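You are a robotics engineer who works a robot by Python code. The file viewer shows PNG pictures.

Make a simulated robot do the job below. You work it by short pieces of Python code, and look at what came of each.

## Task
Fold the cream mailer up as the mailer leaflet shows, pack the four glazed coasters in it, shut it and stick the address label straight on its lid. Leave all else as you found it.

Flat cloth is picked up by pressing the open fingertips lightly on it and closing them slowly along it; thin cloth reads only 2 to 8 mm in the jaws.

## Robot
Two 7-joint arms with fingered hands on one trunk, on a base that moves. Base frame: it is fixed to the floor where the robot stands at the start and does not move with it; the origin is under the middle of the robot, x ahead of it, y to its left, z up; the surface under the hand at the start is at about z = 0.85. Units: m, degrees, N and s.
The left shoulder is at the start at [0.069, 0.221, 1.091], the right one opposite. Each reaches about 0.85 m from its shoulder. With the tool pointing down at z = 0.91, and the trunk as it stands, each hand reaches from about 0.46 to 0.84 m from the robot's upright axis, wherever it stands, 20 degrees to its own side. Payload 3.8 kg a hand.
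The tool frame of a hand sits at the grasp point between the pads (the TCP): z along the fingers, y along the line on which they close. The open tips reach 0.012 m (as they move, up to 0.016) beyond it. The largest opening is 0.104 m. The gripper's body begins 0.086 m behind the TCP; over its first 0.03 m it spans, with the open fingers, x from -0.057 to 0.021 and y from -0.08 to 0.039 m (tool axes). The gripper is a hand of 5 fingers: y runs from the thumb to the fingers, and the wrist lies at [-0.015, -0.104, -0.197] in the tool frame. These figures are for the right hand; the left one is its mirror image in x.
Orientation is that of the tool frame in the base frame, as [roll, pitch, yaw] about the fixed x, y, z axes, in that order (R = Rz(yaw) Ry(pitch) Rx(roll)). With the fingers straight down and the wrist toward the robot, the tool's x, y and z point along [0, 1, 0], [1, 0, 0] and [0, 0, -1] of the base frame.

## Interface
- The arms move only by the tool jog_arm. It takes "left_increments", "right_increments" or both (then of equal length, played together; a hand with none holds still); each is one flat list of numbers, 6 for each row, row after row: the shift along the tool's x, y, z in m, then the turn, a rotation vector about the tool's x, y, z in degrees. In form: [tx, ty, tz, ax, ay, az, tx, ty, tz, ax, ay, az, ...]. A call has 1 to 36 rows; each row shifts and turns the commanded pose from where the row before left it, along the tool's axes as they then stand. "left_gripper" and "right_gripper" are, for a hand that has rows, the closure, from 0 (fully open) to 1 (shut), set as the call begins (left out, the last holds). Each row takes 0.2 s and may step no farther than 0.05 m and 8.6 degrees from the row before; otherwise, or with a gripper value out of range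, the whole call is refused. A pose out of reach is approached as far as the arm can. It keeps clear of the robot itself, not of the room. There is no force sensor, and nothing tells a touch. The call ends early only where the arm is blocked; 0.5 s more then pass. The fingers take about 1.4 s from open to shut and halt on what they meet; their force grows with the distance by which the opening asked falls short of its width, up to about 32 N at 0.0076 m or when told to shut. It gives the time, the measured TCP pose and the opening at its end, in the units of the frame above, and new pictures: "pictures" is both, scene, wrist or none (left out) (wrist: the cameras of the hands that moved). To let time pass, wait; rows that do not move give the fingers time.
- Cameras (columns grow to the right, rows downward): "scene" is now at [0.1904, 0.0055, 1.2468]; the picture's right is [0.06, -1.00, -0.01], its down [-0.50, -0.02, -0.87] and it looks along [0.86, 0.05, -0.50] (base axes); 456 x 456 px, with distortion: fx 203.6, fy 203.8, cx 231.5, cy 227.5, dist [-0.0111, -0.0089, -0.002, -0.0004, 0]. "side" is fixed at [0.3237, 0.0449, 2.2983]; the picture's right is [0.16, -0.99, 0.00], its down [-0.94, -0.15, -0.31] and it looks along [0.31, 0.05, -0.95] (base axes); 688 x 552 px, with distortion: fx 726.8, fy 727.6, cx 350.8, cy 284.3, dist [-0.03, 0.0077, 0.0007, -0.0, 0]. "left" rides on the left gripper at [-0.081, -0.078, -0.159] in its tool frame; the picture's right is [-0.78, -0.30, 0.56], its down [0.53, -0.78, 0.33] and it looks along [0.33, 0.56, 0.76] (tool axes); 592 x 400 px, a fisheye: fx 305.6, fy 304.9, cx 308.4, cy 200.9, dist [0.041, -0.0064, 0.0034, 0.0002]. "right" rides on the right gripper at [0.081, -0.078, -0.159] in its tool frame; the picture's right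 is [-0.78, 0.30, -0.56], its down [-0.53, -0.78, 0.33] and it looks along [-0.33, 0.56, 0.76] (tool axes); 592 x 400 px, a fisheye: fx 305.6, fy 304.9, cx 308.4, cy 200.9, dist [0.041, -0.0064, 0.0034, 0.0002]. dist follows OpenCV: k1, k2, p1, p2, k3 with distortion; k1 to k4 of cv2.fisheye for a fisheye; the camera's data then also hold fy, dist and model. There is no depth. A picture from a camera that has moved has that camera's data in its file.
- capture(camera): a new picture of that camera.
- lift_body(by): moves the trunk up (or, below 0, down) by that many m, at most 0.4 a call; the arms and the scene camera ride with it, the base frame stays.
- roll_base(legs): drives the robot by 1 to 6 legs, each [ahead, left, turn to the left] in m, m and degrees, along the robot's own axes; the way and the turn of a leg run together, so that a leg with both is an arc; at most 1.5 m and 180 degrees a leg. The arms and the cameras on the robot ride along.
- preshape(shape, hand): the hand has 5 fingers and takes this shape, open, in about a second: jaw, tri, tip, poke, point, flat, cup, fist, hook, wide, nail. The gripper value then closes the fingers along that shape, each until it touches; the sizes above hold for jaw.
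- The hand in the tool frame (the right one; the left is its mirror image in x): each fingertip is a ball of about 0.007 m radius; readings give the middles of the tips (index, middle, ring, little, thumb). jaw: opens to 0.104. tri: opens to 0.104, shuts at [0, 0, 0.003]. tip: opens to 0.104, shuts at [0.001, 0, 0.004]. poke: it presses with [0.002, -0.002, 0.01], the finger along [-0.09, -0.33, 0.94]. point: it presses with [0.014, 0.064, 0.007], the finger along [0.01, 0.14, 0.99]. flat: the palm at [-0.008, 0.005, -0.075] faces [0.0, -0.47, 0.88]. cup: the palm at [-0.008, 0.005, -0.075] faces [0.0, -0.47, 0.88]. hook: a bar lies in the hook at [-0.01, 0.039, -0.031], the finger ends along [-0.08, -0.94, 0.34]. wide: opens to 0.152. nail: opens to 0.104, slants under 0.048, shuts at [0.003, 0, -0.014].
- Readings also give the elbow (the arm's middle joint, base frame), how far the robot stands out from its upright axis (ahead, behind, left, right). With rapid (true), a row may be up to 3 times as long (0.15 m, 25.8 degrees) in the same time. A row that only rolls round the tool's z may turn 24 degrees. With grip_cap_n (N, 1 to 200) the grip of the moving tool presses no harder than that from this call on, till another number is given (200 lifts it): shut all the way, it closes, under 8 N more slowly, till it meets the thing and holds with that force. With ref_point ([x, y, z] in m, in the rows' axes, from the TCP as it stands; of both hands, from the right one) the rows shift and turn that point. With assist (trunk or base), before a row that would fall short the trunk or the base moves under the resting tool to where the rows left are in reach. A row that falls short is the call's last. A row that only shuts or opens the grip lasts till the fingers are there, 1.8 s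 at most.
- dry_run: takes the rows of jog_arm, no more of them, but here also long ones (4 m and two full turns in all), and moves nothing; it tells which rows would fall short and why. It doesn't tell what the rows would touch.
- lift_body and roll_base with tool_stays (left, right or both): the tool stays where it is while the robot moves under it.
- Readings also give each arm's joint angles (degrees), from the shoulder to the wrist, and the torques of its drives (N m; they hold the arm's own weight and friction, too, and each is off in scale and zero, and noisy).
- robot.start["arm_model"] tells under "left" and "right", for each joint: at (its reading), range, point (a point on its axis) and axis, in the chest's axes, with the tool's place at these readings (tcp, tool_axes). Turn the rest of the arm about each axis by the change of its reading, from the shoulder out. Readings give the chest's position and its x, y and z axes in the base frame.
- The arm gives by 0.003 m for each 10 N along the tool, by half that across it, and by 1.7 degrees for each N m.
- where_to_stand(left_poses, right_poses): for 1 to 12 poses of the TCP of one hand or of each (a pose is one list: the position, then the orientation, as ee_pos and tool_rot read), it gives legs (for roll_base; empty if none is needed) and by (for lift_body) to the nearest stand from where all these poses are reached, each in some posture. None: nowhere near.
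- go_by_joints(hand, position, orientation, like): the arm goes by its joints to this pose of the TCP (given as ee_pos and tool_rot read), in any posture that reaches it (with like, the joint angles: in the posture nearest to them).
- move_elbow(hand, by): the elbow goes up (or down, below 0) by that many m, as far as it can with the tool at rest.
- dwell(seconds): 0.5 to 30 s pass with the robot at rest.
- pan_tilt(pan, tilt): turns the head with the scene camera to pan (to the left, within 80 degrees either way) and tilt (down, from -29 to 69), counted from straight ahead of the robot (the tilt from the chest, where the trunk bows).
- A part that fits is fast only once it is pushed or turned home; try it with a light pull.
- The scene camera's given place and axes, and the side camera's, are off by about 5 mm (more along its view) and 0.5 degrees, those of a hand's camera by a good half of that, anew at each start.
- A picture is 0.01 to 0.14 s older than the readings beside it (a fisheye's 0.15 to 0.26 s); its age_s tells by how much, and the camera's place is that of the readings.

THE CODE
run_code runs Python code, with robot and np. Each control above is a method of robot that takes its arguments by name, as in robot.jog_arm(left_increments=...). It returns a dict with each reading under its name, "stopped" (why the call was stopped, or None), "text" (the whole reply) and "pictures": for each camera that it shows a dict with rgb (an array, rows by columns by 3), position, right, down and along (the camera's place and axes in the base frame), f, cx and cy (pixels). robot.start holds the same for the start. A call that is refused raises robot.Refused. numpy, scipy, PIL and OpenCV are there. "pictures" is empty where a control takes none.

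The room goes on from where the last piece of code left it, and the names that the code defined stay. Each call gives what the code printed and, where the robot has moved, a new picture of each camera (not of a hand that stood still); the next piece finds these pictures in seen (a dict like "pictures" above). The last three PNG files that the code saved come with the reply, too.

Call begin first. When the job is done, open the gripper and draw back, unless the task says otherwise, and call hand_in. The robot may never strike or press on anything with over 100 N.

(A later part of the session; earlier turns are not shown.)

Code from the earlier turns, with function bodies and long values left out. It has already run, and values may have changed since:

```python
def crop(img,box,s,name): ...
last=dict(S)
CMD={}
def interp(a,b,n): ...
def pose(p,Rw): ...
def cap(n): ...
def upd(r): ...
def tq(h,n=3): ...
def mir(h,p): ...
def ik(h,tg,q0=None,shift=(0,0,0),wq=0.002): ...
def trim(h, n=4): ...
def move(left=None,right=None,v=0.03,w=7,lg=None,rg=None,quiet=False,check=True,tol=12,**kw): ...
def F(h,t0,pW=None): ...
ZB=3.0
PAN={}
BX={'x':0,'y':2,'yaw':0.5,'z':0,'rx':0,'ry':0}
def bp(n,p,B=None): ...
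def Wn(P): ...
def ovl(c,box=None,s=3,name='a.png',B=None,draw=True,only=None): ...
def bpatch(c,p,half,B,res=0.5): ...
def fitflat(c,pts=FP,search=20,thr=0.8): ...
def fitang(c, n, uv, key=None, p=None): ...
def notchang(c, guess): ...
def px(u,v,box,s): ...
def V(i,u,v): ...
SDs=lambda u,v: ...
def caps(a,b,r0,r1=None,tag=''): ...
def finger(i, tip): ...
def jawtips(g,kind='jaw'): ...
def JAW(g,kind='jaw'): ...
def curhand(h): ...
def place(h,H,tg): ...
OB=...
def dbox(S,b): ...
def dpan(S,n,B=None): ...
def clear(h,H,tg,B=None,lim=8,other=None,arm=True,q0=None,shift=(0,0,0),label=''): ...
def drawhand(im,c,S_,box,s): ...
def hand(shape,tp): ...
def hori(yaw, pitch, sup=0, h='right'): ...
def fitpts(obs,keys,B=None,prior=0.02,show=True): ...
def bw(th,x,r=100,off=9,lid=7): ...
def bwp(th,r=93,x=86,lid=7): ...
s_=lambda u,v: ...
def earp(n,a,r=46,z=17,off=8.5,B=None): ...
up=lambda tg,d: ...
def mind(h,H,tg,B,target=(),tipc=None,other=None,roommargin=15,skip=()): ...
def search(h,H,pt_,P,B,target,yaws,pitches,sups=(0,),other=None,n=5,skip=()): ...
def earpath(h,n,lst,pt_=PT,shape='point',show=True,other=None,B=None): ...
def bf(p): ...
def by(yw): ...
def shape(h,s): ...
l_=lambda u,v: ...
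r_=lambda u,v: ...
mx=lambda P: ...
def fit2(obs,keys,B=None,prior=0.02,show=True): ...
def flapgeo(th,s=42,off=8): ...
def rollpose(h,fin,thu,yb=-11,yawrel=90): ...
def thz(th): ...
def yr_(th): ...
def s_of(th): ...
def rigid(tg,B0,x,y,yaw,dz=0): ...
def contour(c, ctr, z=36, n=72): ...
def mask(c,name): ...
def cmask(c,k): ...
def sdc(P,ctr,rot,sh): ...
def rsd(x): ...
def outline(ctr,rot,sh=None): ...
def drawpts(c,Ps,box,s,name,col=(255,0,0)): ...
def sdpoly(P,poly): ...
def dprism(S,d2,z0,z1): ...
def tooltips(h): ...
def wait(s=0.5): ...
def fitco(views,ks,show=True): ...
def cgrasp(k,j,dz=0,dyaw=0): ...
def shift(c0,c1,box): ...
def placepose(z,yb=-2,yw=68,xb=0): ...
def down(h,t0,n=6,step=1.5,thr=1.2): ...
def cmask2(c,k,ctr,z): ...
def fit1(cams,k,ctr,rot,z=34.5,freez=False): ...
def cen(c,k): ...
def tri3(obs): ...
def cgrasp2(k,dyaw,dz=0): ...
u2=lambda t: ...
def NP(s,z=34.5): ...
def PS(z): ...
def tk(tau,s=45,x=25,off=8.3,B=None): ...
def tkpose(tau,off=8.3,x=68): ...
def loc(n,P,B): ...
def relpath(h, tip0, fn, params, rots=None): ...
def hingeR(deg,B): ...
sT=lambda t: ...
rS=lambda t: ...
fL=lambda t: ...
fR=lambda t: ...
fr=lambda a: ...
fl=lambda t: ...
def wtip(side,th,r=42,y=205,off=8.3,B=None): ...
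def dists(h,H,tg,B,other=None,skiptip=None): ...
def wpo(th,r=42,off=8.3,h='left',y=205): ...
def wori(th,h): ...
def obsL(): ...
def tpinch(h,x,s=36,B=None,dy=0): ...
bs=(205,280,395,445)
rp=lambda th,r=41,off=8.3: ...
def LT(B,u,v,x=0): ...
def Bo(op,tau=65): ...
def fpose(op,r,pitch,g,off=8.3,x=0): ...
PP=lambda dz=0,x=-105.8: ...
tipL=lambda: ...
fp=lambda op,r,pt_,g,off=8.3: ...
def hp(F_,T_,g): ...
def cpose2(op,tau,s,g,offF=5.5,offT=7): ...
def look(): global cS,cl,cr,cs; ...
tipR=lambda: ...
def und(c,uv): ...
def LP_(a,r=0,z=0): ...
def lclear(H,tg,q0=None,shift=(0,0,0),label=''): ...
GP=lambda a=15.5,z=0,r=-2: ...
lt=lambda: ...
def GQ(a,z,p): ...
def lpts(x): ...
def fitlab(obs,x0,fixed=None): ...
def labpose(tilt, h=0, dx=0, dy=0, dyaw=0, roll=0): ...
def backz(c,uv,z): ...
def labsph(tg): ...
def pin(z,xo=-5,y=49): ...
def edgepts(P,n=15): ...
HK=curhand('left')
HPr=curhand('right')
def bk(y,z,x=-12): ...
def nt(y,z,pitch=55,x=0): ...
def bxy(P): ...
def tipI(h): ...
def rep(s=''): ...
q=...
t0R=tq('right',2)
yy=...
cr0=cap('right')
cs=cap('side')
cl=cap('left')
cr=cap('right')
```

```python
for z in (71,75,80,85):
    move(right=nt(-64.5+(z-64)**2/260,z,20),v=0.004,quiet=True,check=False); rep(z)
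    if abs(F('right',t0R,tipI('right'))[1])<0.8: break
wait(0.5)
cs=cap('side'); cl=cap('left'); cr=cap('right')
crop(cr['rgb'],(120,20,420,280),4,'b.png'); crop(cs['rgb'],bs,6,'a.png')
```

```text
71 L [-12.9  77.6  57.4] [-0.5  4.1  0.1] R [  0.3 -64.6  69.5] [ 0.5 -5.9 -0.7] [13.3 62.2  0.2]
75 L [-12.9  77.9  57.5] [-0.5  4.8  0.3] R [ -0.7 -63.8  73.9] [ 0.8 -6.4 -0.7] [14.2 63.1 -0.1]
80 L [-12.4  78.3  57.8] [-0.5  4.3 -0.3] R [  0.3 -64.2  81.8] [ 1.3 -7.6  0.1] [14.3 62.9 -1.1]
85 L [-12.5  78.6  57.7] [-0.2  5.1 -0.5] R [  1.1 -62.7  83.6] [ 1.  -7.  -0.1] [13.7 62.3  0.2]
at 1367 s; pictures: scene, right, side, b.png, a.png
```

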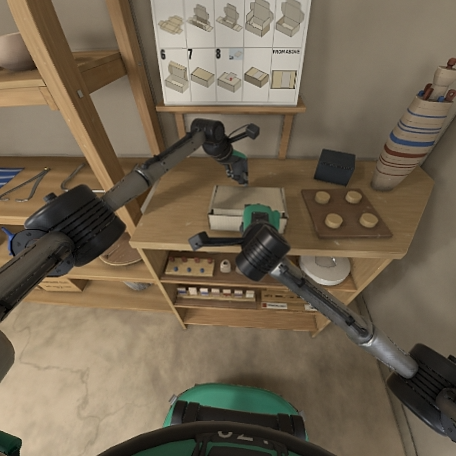

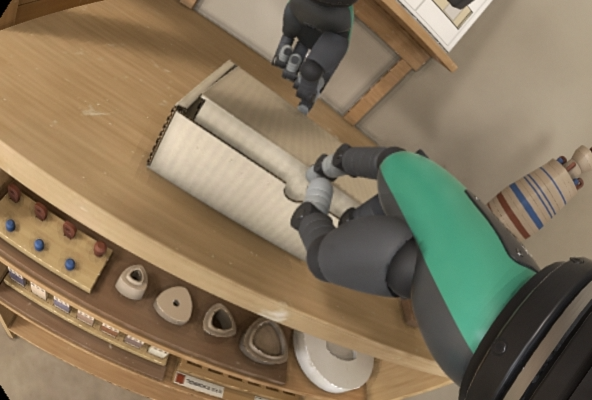

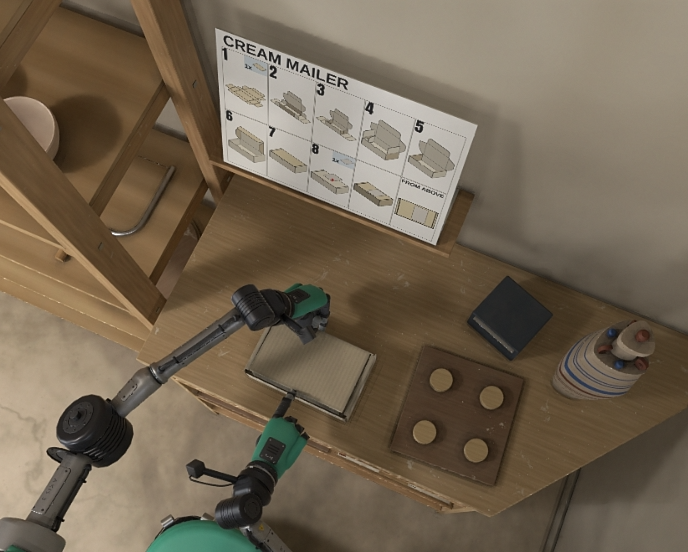

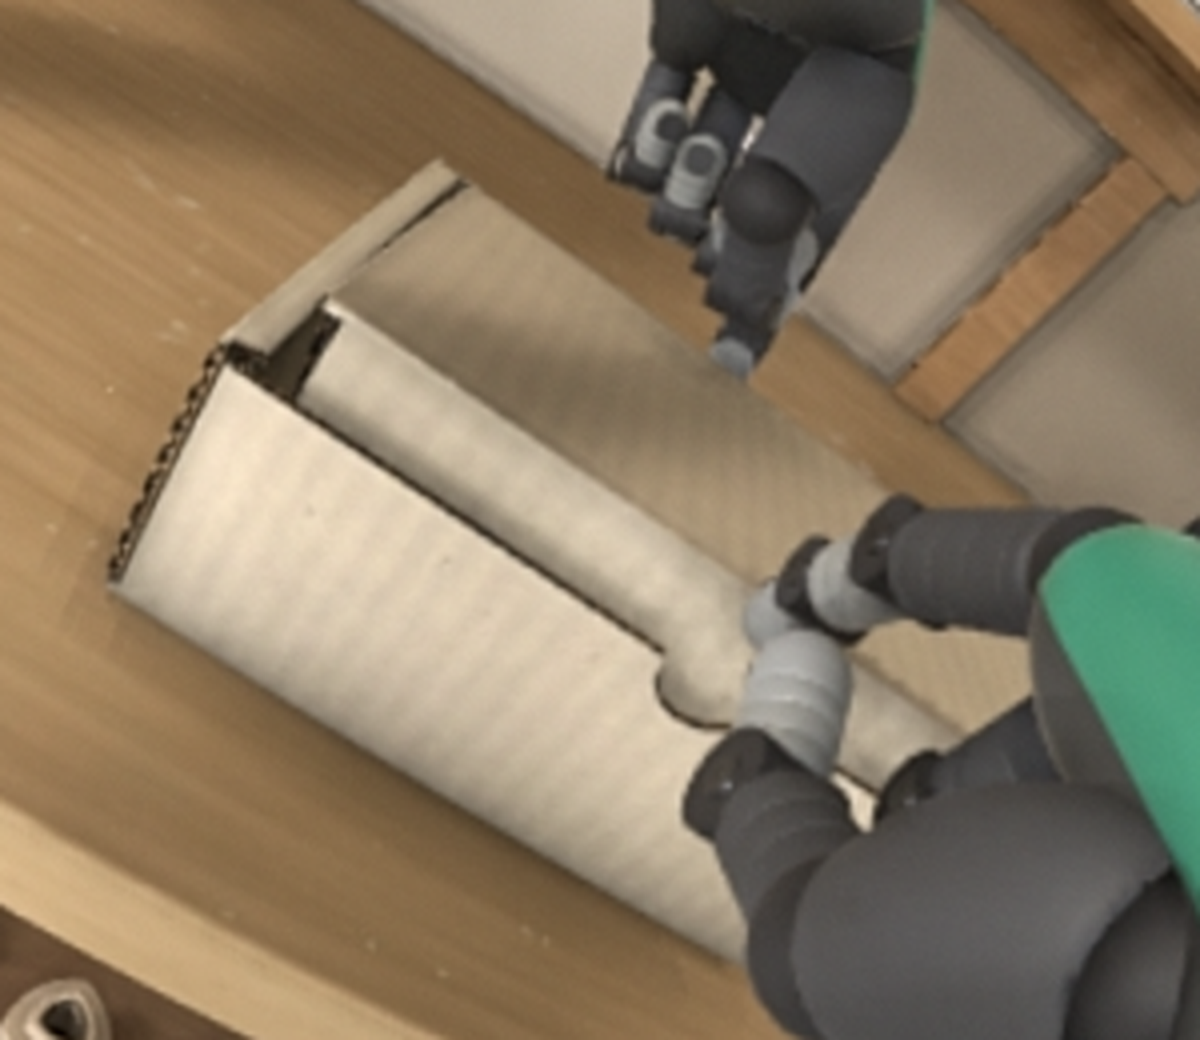

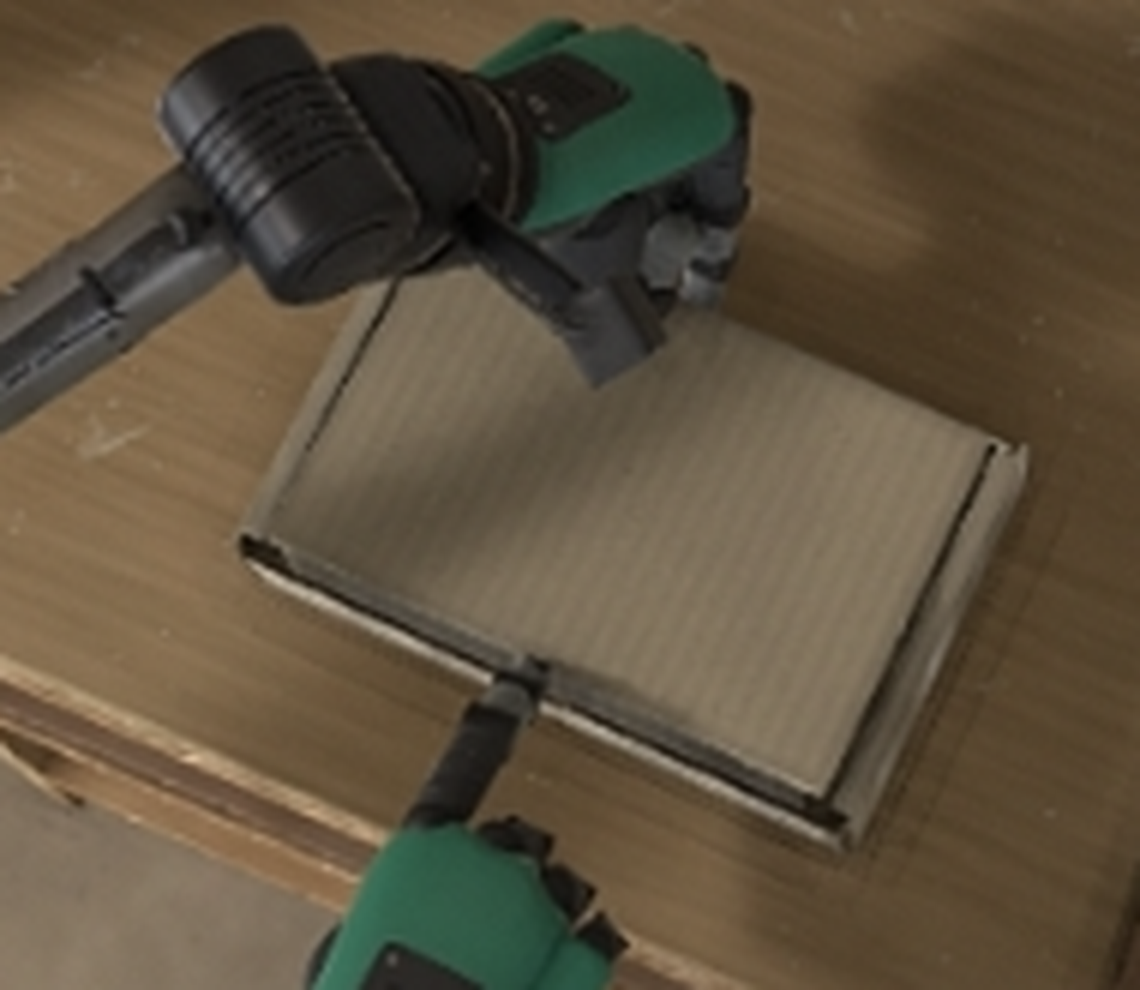

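```python
for z in (91,97,102,107):
    move(right=nt(-65.7+(z-64)**2/255,z,20),v=0.004,quiet=True,check=False); rep(z)
    if abs(F('right',t0R,tipI('right'))[1])<0.8: break
wait(0.5)
cs=cap('side'); cl=cap('left'); cr=cap('right')
crop(cr['rgb'],(120,20,420,280),4,'b.png'); crop(cs['rgb'],bs,6,'a.png'); crop(cl['rgb'],(150,50,592,400),2.6,'c.png')
```

```text
91 L [-11.5  78.1  57.8] [-1.5  6.2 -1.1] R [  0.8 -61.   91.6] [ 0.9 -7.5  0.1] [13.7 63.6  0.1]
97 L [-13.4  77.3  58.8] [-0.6  6.5 -0.9] R [ -0.8 -60.7 100.4] [ 0.6 -8.9  1.2] [14.7 63.5 -1.7]
102 L [-11.7  75.7  59.2] [-0.8  7.  -1.5] R [  1.3 -61.1 102.6] [ 1.  -9.3  1.3] [12.8 62.   0.3]
107 L [-11.9  75.4  59.3] [-1.3  6.6 -1.4] R [ -1.  -59.4 108.6] [  2.  -10.2   1.9] [14.2 63.3  0.2]
at 1371 s; pictures: scene, right, side, b.png, a.png, c.png
```

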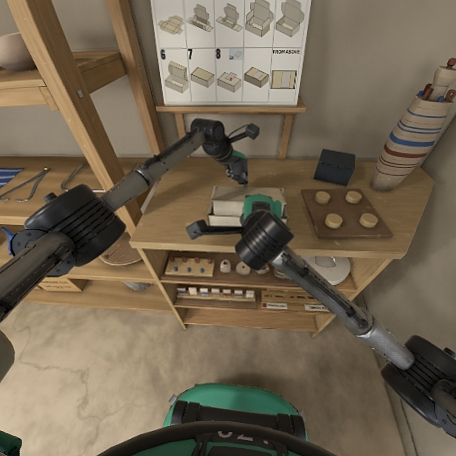

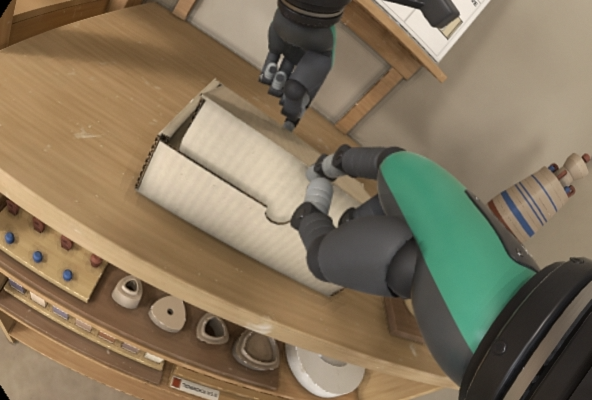

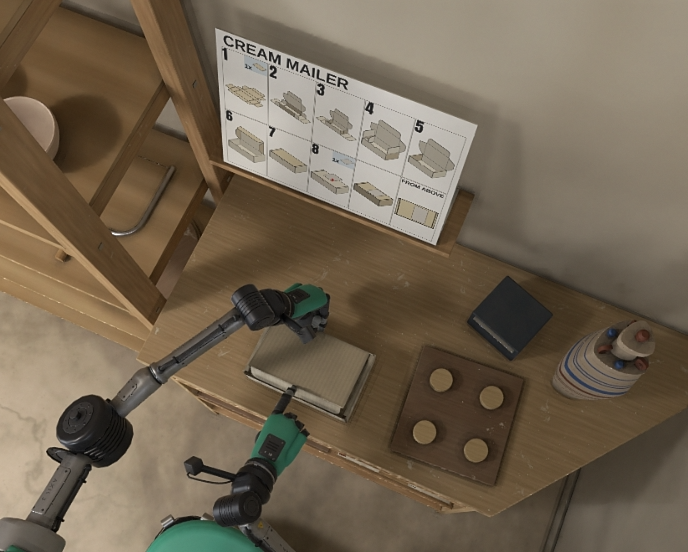

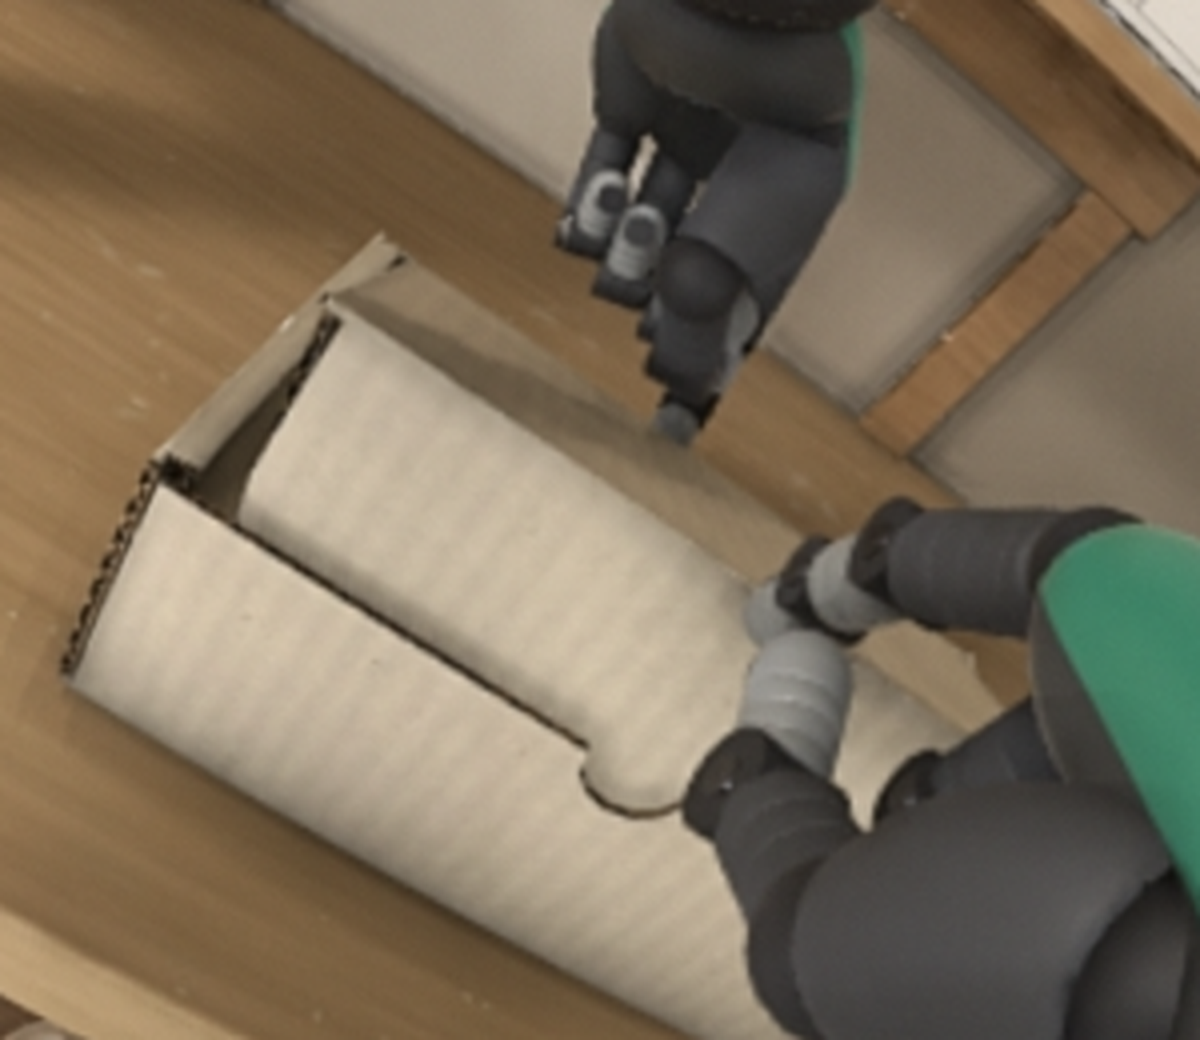

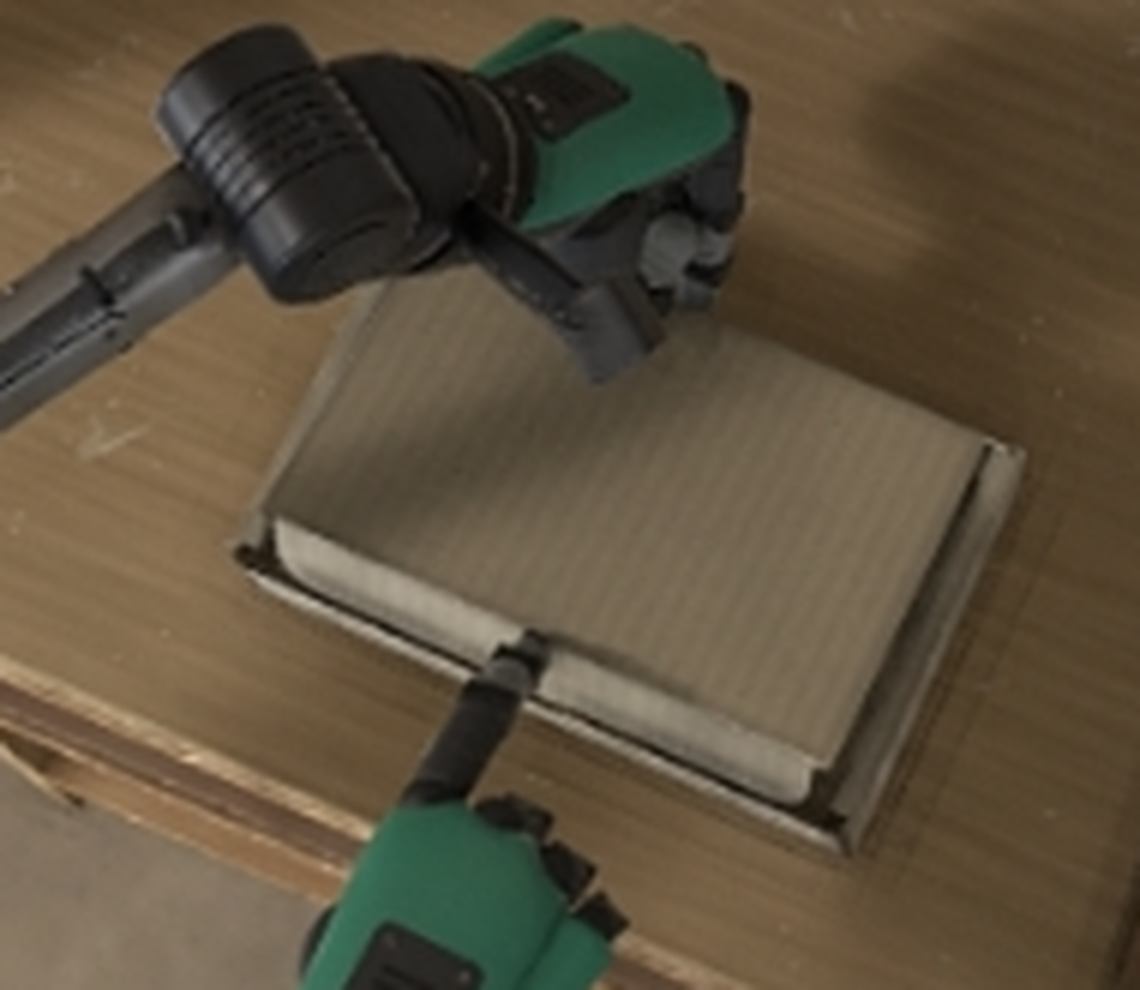

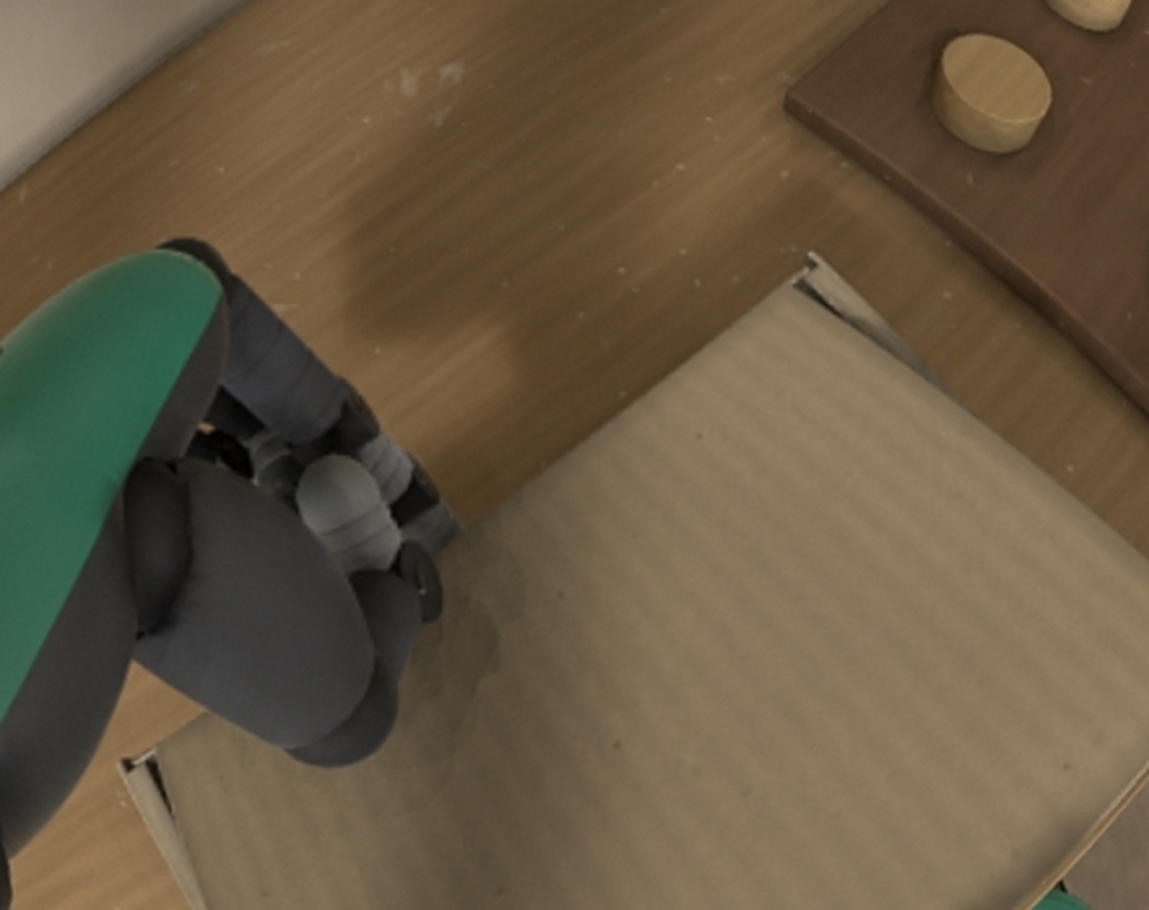

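```python
for y in (-61,-64,-68,-76):
    move(right=nt(y,107,20),v=0.003,quiet=True,check=False); rep(y)
move(left=bk(86,58),v=0.004)
wait(1.0)
cs=cap('side'); cl=cap('left'); cr=cap('right')
crop(cr['rgb'],(100,20,420,300),4,'b.png'); crop(cs['rgb'],bs,6,'a.png')
```

```text
-61 L [-14.6  76.3  60.4] [-0.6  6.7 -1.1] R [ -0.2 -60.3 109.5] [ 1.4 -7.3  1.5] [14.1 64.1 -1.5]
-64 L [-14.3  73.6  58.5] [-0.7  5.1 -1.7] R [ -0.4 -61.5 111. ] [ 1.4 -6.3  1.5] [14.4 64.6 -1.4]
-68 L [-14.4  71.7  59.7] [-0.5  3.7 -1.8] R [ -1.7 -63.7 112.3] [ 1.  -3.1  1.7] [14.4 64.6 -1.4]
-76 L [-13.5  69.6  62.3] [ 0.2  0.4 -0.3] R [  1.6 -74.3 106.8] [ 0.4 -0.6  0.6] [14.4 63.4  0.3]
left at [67.5 80.2 62.2] dev [-0.7 -2.8  1.7] [-0.5  0.1 -0.1] w 0.0001 q [79.1, 9.2, -57.7, 43.7, 64.0, -63.3, 20.9]
at 1377 s; pictures: scene, right, left, side, b.png, a.png
```

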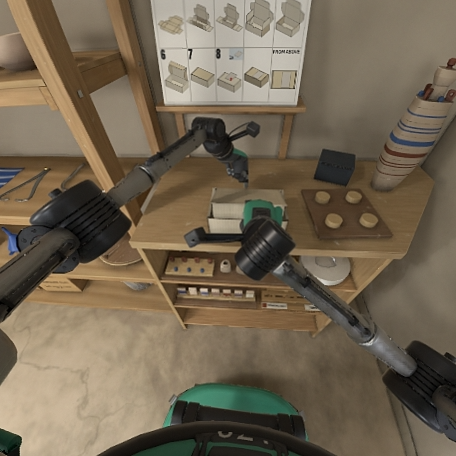

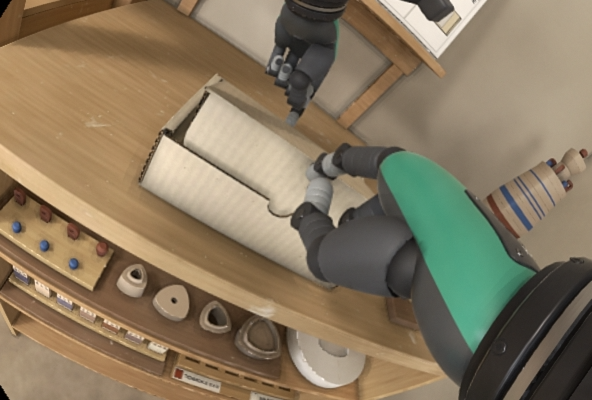

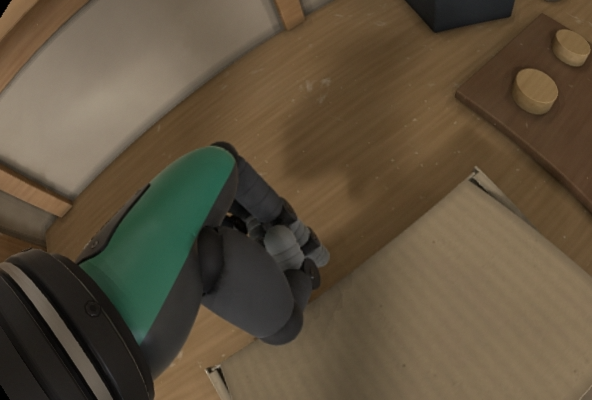

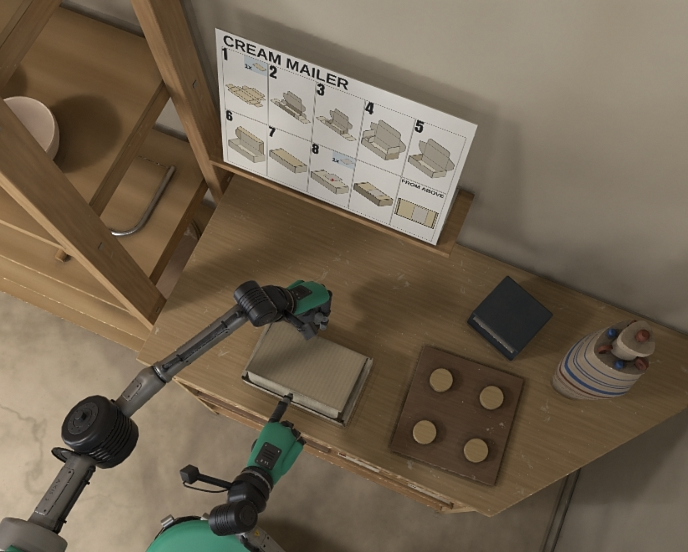

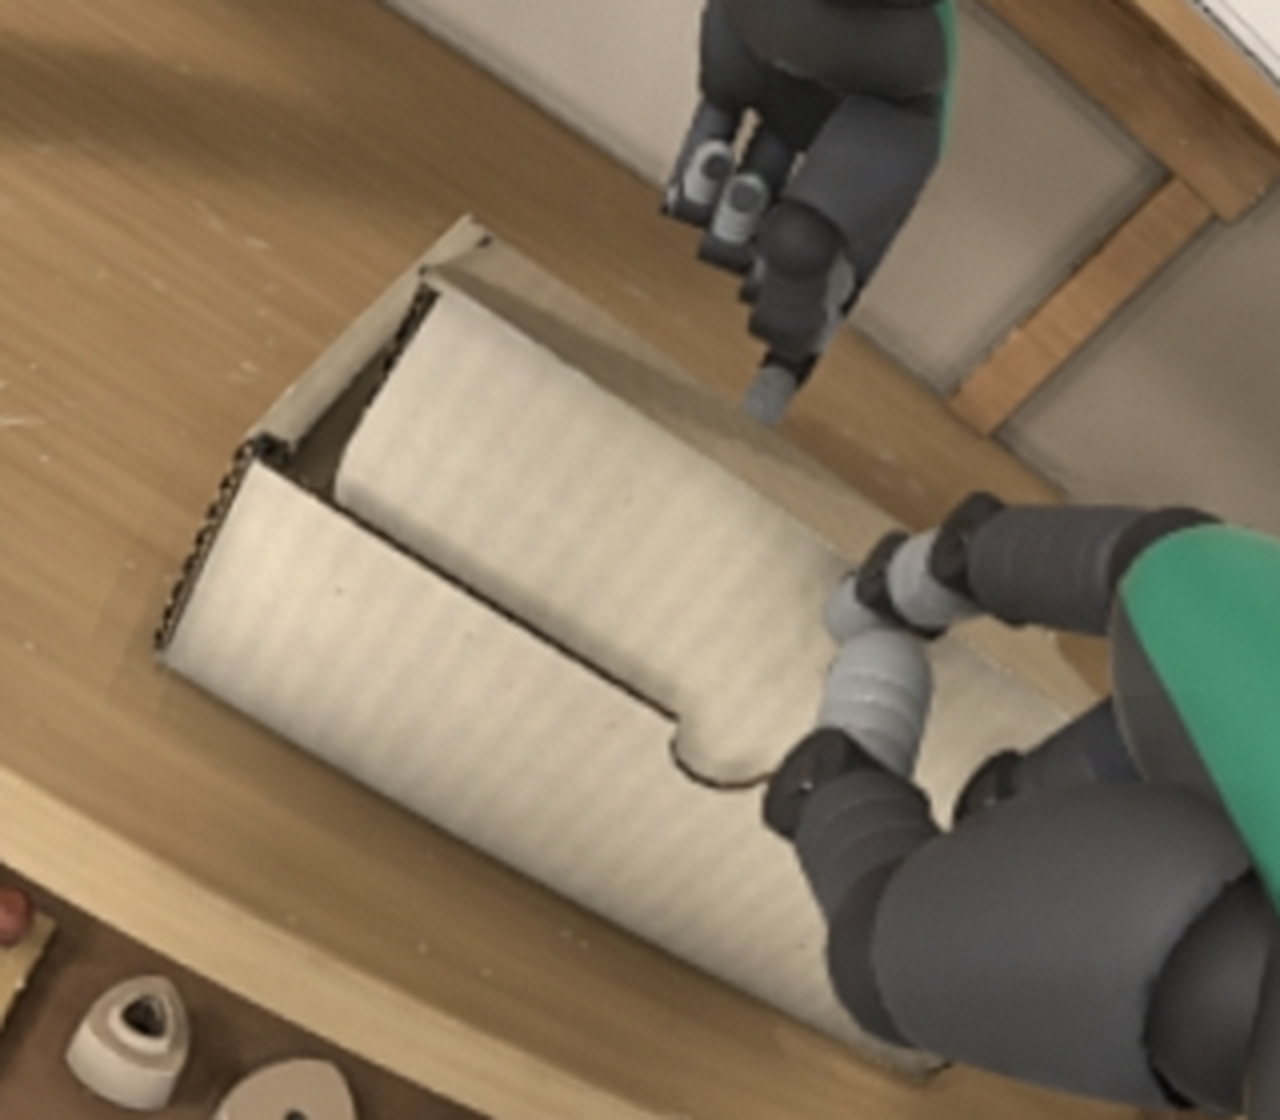

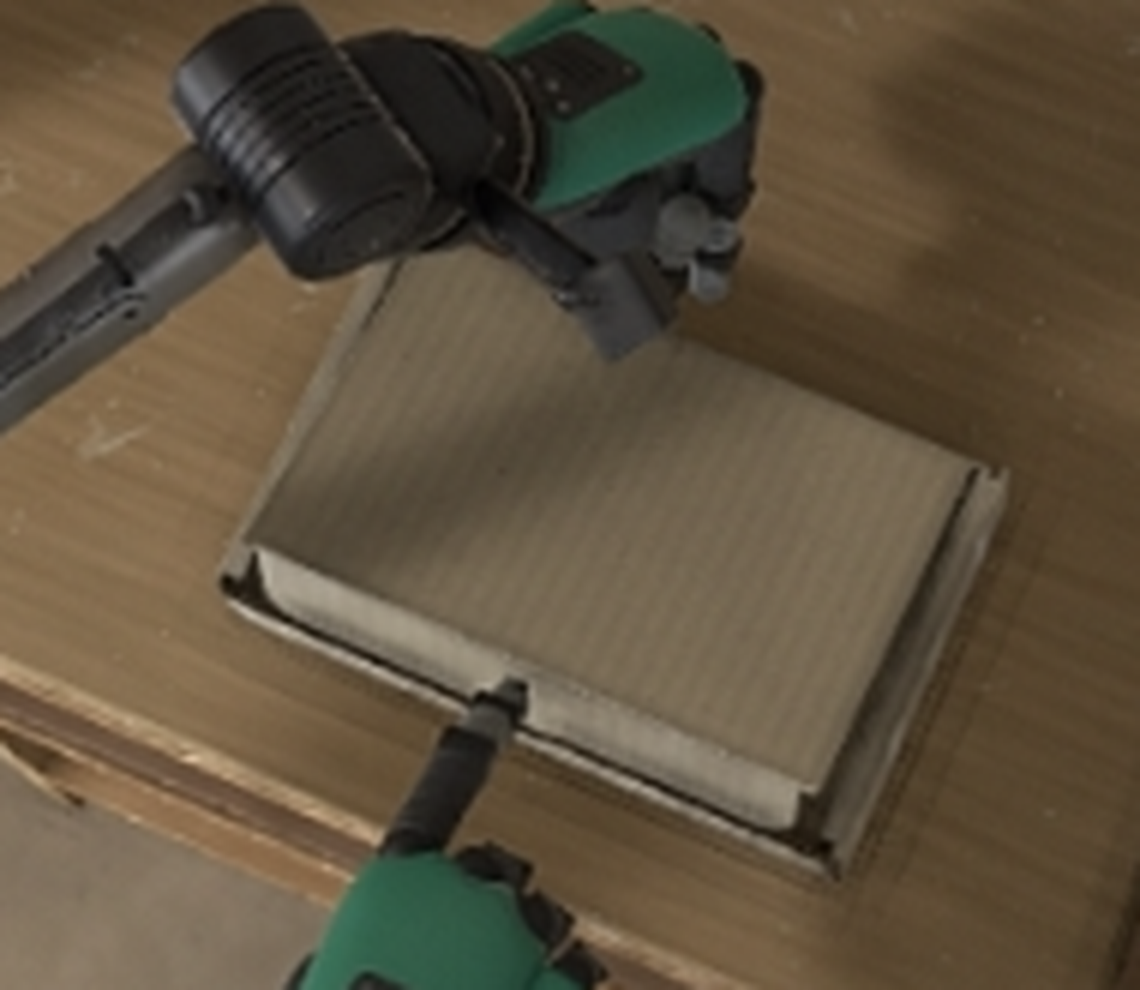

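```python
brr=(100,20,420,300)
obs=[(cs,'sideL',(-172,-68),px(222,578,bs,6)),(cs,'sideR',(172,-68),px(833,870,bs,6)),(cs,'sideR',(172,68),px(1005,472,bs,6)),
(cs,'lid',(-96.5,259,-1),px(247,540,bs,6)),(cs,'lid',(96.5,259,-1),px(818,790,bs,6)),
(cr,'sideL',(-172,-68),px(250,437,brr,4)),(cr,'sideL',(-108.5,-68),px(158,650,brr,4)),(cr,'sideL',(-172,68),px(468,215,brr,4)),(cr,'lid',(-96.5,259,-1),px(421,268,brr,4))]
B1=fit2(obs,['x','y','yaw','lid'],dict(BX,lid=72,tuck=95))
ovl(cr,brr,4,'b.png',B1); print('open',180-B1['back']-B1['lid'])
def campose(h,C,Rw): return pose(np.array(C,float)-Rw@mir(h,(81,-78,-159)),Rw)
CAX={'right':np.array([[-0.78,0.30,-0.56],[-0.53,-0.78,0.33],[-0.33,0.56,0.76]]),'left':np.array([[-0.78,-0.30,0.56],[0.53,-0.78,0.33],[0.33,0.56,0.76]])}
def pixof(h,Rw,d):
    v=CAX[h]@(Rw.T@d); th=np.arctan2(np.hypot(v[0],v[1]),v[2]); u=v[:2]/np.hypot(v[0],v[1])*th*(1+0.041*th*th)*305
    return u+[308,201]
def bfB(p,B): return bp('floor',np.array(p,float)-[0,0,ZB],B)
res=[]
for h,sg,H in (('right',1,HPr),('left',-1,HK)):
    G=bfB((sg*97,-52,80),B1); T=bfB((20,-15,25),B1); d=(T-G)/np.linalg.norm(T-G)
    for dist in (70,100,130):
        C=G-d*dist
        for yaw in range(0,91,15):
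            for pitch in range(20,91,15):
                for sup in range(-45,46,15):
                    Rw=hori(sg*yaw,pitch,sup,h); u,v=pixof(h,Rw,d)
                    if not(50<v<350 and ((h=='right' and 60<u<250) or (h=='left' and 370<u<540))): continue
                    tg=campose(h,C,Rw); S_,t=place(h,H,tg)
                    dl=min(dpan(S_,n,B1).min() for n in PAN)
                    if dl<15: continue
                    q,e,ea,pt=ik(h,tg,None)
                    if e>1.5 or ea>1: continue
                    a=caps(pt[5],pt[4],33,36,'fore')+caps(pt[4],pt[3],40,65,'elbow'); S2=np.vstack([S_,[x[:4] for x in a]])
                    dob=min(dbox(S2,b).min() for n,b in OB.items())
                    if dob>20: res.append((h,dist,yaw,pitch,sup,round(dl),round(dob),int(u),int(v),np.round(q).astype(int).tolist()))
for r in res[:50]: print(r)
```

```text
{'x': 79.2, 'y': -8.5, 'yaw': 1.0, 'lid': 74.2}
[[-0.9, 0.0], [-0.1, -1.6], [0.4, 0.1], [1.0, -2.1], [-0.5, -1.0], [-1.2, 0.0], [-2.3, 0.3], [1.2, 0.5], [0.8, 1.1]]
open 18.149539979600434
('right', 70, 60, 35, -45, 42, 82, 77, 52, [46, 20, -25, 80, 71, -37, -83])
('right', 70, 60, 35, -30, 20, 83, 93, 106, [47, 15, -21, 72, 74, -45, -79])
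('right', 70, 60, 50, -15, 24, 58, 61, 217, [66, 33, -67, 65, -17, 27, 67])
('right', 70, 60, 65, 0, 35, 29, 74, 340, [60, 25, -55, 55, -11, 43, 67])
('right', 70, 75, 35, -45, 38, 81, 96, 123, [77, 37, -79, 74, -29, 22, 56])
('right', 70, 75, 50, -30, 40, 80, 60, 220, [67, 32, -65, 65, -21, 35, 56])
('right', 70, 75, 50, -15, 18, 64, 115, 267, [70, 27, -69, 56, -20, 44, 68])
('right', 70, 75, 65, -15, 43, 48, 65, 337, [63, 25, -57, 54, -14, 50, 60])
('right', 70, 90, 35, -45, 31, 80, 111, 195, [76, 32, -76, 68, -30, 39, 51])
('right', 70, 90, 50, -30, 33, 79, 99, 284, [70, 27, -67, 57, -22, 52, 57])
('right', 100, 45, 35, -15, 22, 73, 67, 107, [42, 21, -18, 78, 67, -43, -54])
('right', 100, 60, 35, -45, 61, 97, 77, 52, [45, 24, -24, 84, 72, -38, -80])
('right', 100, 60, 35, -30, 35, 98, 93, 106, [48, 24, -26, 77, 81, -42, -75])
('right', 100, 60, 50, -15, 39, 72, 61, 217, [67, 39, -67, 70, -17, 27, 69])
('right', 100, 60, 50, 0, 16, 49, 115, 263, [67, 35, -69, 63, -16, 35, 80])
('right', 100, 60, 65, 0, 47, 45, 74, 340, [59, 31, -55, 61, -10, 42, 69])
('right', 100, 75, 20, -45, 18, 91, 177, 97, [50, 19, -25, 77, 72, -57, -91])
('right', 100, 75, 35, -45, 50, 96, 96, 123, [78, 42, -79, 78, -30, 23, 58])
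('right', 100, 75, 35, -30, 25, 97, 128, 168, [79, 38, -82, 70, -28, 31, 69])
('right', 100, 75, 50, -30, 52, 95, 60, 220, [68, 37, -65, 70, -21, 35, 59])
('right', 100, 75, 50, -15, 30, 74, 115, 267, [70, 33, -69, 62, -20, 43, 70])
('right', 100, 75, 65, -15, 58, 65, 65, 337, [62, 30, -56, 61, -13, 49, 63])
('right', 100, 90, 35, -45, 43, 96, 111, 195, [76, 37, -75, 73, -30, 39, 54])
('right', 100, 90, 35, -30, 17, 97, 158, 232, [78, 33, -79, 65, -29, 47, 65])
('right', 100, 90, 50, -30, 45, 94, 99, 284, [70, 32, -66, 63, -22, 51, 59])
('right', 100, 90, 50, -15, 21, 80, 164, 320, [53, -6, 10, 55, 76, -90, -94])
('right', 130, 30, 20, 0, 53, 22, 75, 69, [39, 29, -20, 84, 53, -52, -19])
('right', 130, 30, 35, 15, 39, 33, 66, 195, [34, 20, -10, 81, 68, -44, -29])
('right', 130, 30, 35, 30, 15, 21, 115, 242, [33, 15, -6, 78, 73, -49, -27])
('right', 130, 30, 50, 30, 36, 23, 100, 317, [55, 43, -60, 75, -1, 19, 89])
('right', 130, 45, 35, -15, 49, 80, 67, 107, [40, 21, -13, 82, 66, -48, -54])
('right', 130, 45, 35, 0, 25, 64, 96, 160, [39, 14, -6, 77, 68, -56, -52])
('right', 130, 45, 50, 15, 33, 42, 107, 279, [40, 16, -10, 71, 96, -49, -59])
('right', 130, 60, 20, -30, 20, 82, 169, 63, [47, 19, -17, 79, 61, -61, -70])
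('right', 130, 60, 35, -45, 78, 113, 77, 52, [43, 25, -19, 88, 72, -43, -80])
('right', 130, 60, 35, -30, 51, 113, 93, 106, [45, 24, -20, 81, 79, -48, -74])
('right', 130, 60, 35, -15, 25, 89, 121, 153, [44, 14, -9, 75, 74, -61, -70])
('right', 130, 60, 50, -15, 60, 88, 61, 217, [67, 44, -67, 75, -18, 27, 72])
('right', 130, 60, 50, 0, 36, 65, 115, 263, [68, 40, -69, 68, -16, 35, 82])
('right', 130, 60, 65, 0, 63, 61, 74, 340, [59, 36, -54, 67, -10, 41, 72])
('right', 130, 75, 20, -45, 30, 108, 177, 97, [50, 24, -26, 81, 75, -58, -89])
('right', 130, 75, 35, -45, 65, 112, 96, 123, [46, 22, -19, 82, 86, -53, -95])
('right', 130, 75, 35, -30, 39, 113, 128, 168, [49, 21, -21, 75, 90, -59, -87])
('right', 130, 75, 50, -30, 67, 110, 60, 220, [68, 42, -64, 75, -21, 35, 61])
('right', 130, 75, 50, -15, 43, 88, 115, 267, [70, 38, -68, 67, -20, 43, 72])
('right', 130, 75, 50, 0, 20, 65, 176, 300, [49, -2, 10, 61, 77, -84, -78])
('right', 130, 75, 65, -15, 71, 81, 65, 337, [62, 35, -55, 66, -13, 48, 65])
('right', 130, 90, 20, -45, 20, 108, 184, 166, [58, 30, -40, 78, 97, -59, -101])
('right', 130, 90, 35, -45, 55, 110, 111, 195, [77, 42, -74, 78, -31, 40, 56])
('right', 130, 90, 35, -30, 29, 111, 158, 232, [52, 19, -23, 70, 97, -70, -96])
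at 1377 s; pictures: b.png
```

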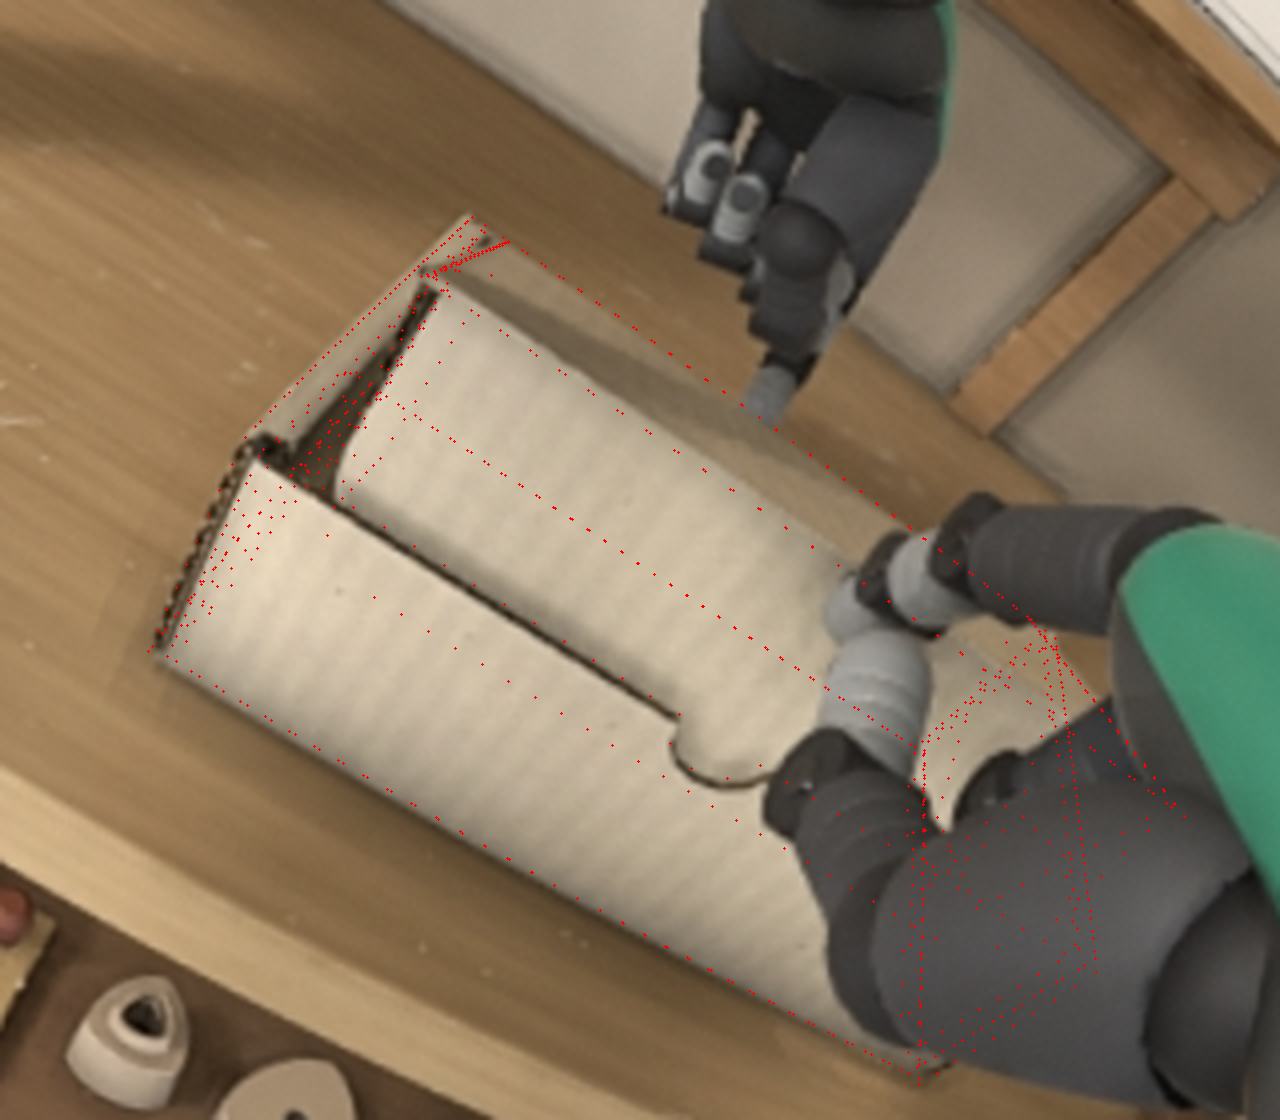

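```python
BX=dict(B1)
for r in res:
    if r[0]=='left': print(r)
```

```text
('left', 70, 75, 35, -45, 30, 81, 478, 79, [48, 21, -26, 74, 92, -47, -103])
('left', 70, 75, 50, -30, 24, 68, 530, 165, [47, 10, -11, 65, 97, -58, -103])
('left', 70, 90, 35, -45, 24, 81, 462, 155, [51, 17, -25, 68, 98, -61, -112])
('left', 70, 90, 50, -45, 43, 78, 537, 187, [47, 8, -9, 67, 100, -67, -116])
('left', 70, 90, 50, -30, 18, 79, 490, 232, [51, 8, -13, 57, 102, -72, -107])
('left', 70, 90, 65, -15, 16, 68, 483, 330, [55, 3, -6, 43, 109, -81, -103])
('left', 100, 60, 35, -30, 28, 41, 496, 51, [49, 30, -31, 75, 91, -39, -80])
('left', 100, 75, 35, -45, 42, 57, 478, 79, [50, 30, -33, 77, 101, -43, -102])
('left', 100, 75, 50, -30, 40, 42, 530, 165, [45, 13, -9, 69, 98, -60, -100])
('left', 100, 90, 35, -45, 33, 70, 462, 155, [48, 18, -19, 72, 96, -65, -110])
('left', 100, 90, 50, -45, 53, 52, 537, 187, [45, 11, -7, 71, 100, -69, -113])
('left', 100, 90, 50, -30, 27, 59, 490, 232, [50, 11, -11, 62, 102, -74, -104])
('left', 100, 90, 65, -15, 25, 63, 483, 330, [52, 6, -4, 50, 109, -83, -98])
('left', 130, 45, 65, 30, 23, 21, 491, 342, [42, 6, 5, 59, 107, -64, -69])
('left', 130, 60, 65, 15, 23, 22, 483, 320, [45, 8, 1, 56, 107, -71, -77])
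('left', 130, 75, 20, -45, 20, 52, 395, 58, [55, 35, -39, 80, 90, -49, -92])
('left', 130, 75, 35, -45, 56, 31, 478, 79, [49, 33, -29, 80, 102, -46, -101])
('left', 130, 75, 35, -30, 22, 28, 458, 118, [52, 31, -32, 72, 105, -52, -93])
('left', 130, 75, 65, 0, 27, 28, 479, 317, [48, 8, -1, 55, 108, -77, -86])
('left', 130, 90, 35, -45, 43, 44, 462, 155, [51, 29, -29, 76, 109, -60, -110])
('left', 130, 90, 50, -45, 69, 26, 537, 187, [44, 13, -4, 74, 101, -71, -110])
('left', 130, 90, 50, -30, 41, 33, 490, 232, [48, 13, -9, 66, 102, -76, -102])
('left', 130, 90, 65, -15, 36, 37, 483, 330, [50, 8, -2, 55, 109, -84, -95])
at 1377 s; pictures: none, as the robot has not moved
```

```python
move(right=up(CMD['right'],(20,-50,20)),v=0.02)
def view(h,dist,Rw,G=None,T=(20,-15,25)):
    sg=1 if h=='right' else -1
    G=bf((sg*97,-52,80) if G is None else G); T=bf(T); d=(T-G)/np.linalg.norm(T-G); return campose(h,G-d*dist,Rw)
Rv=hori(-80,38,-42,'left'); V=view('left',90,Rv)
a=up(CMD['left'],(0,10,90)); b=up(V,(10,10,50))
def chk(h,H,path,n=3,lim=15,B=None,other=None):
    q=None; s=CMD[h]
    for e in path:
        for tg in interp(s,e,n): q=clear(h,H,tg,B or BX,lim=lim,q0=q,other=other)
        s=e
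chk('left',HK,[a,b,V],4)
```

```text
right at [ 109.8 -190.1  106.1] dev [-2.1 -1.8 -0. ] [ 0.2 -0.  -0.2] w 0.0001 q [33.0, 19.7, -54.1, 136.8, -15.4, -103.3, 52.2]
 l [68, 85, 83] q[81, 9, -57, 43, 64, -65, 21] 
 l [68, 88, 105] q[83, 8, -57, 42, 65, -67, 21] 
 l [68, 90, 128] q[86, 8, -56, 41, 65, -68, 20] 
 l [68, 93, 150] q[89, 6, -56, 38, 66, -70, 20] 
 l [60, 88, 155] q[80, 19, -55, 63, 64, -59, 8] 
 l [52, 84, 160] q[72, 27, -53, 75, 69, -46, -15] 
 l [44, 79, 164] q[63, 29, -44, 78, 85, -40, -55] 
 l [36, 75, 169] q[57, 24, -31, 73, 102, -50, -99] 
 l [33, 72, 157] q[55, 25, -31, 73, 103, -50, -101] 
 l [31, 70, 144] q[53, 25, -30, 73, 103, -50, -102] 
 l [28, 67, 132] q[52, 25, -30, 73, 104, -50, -104] 
 l [26, 65, 119] q[50, 25, -29, 73, 104, -50, -106]
at 1378 s; pictures: scene, right, side
```

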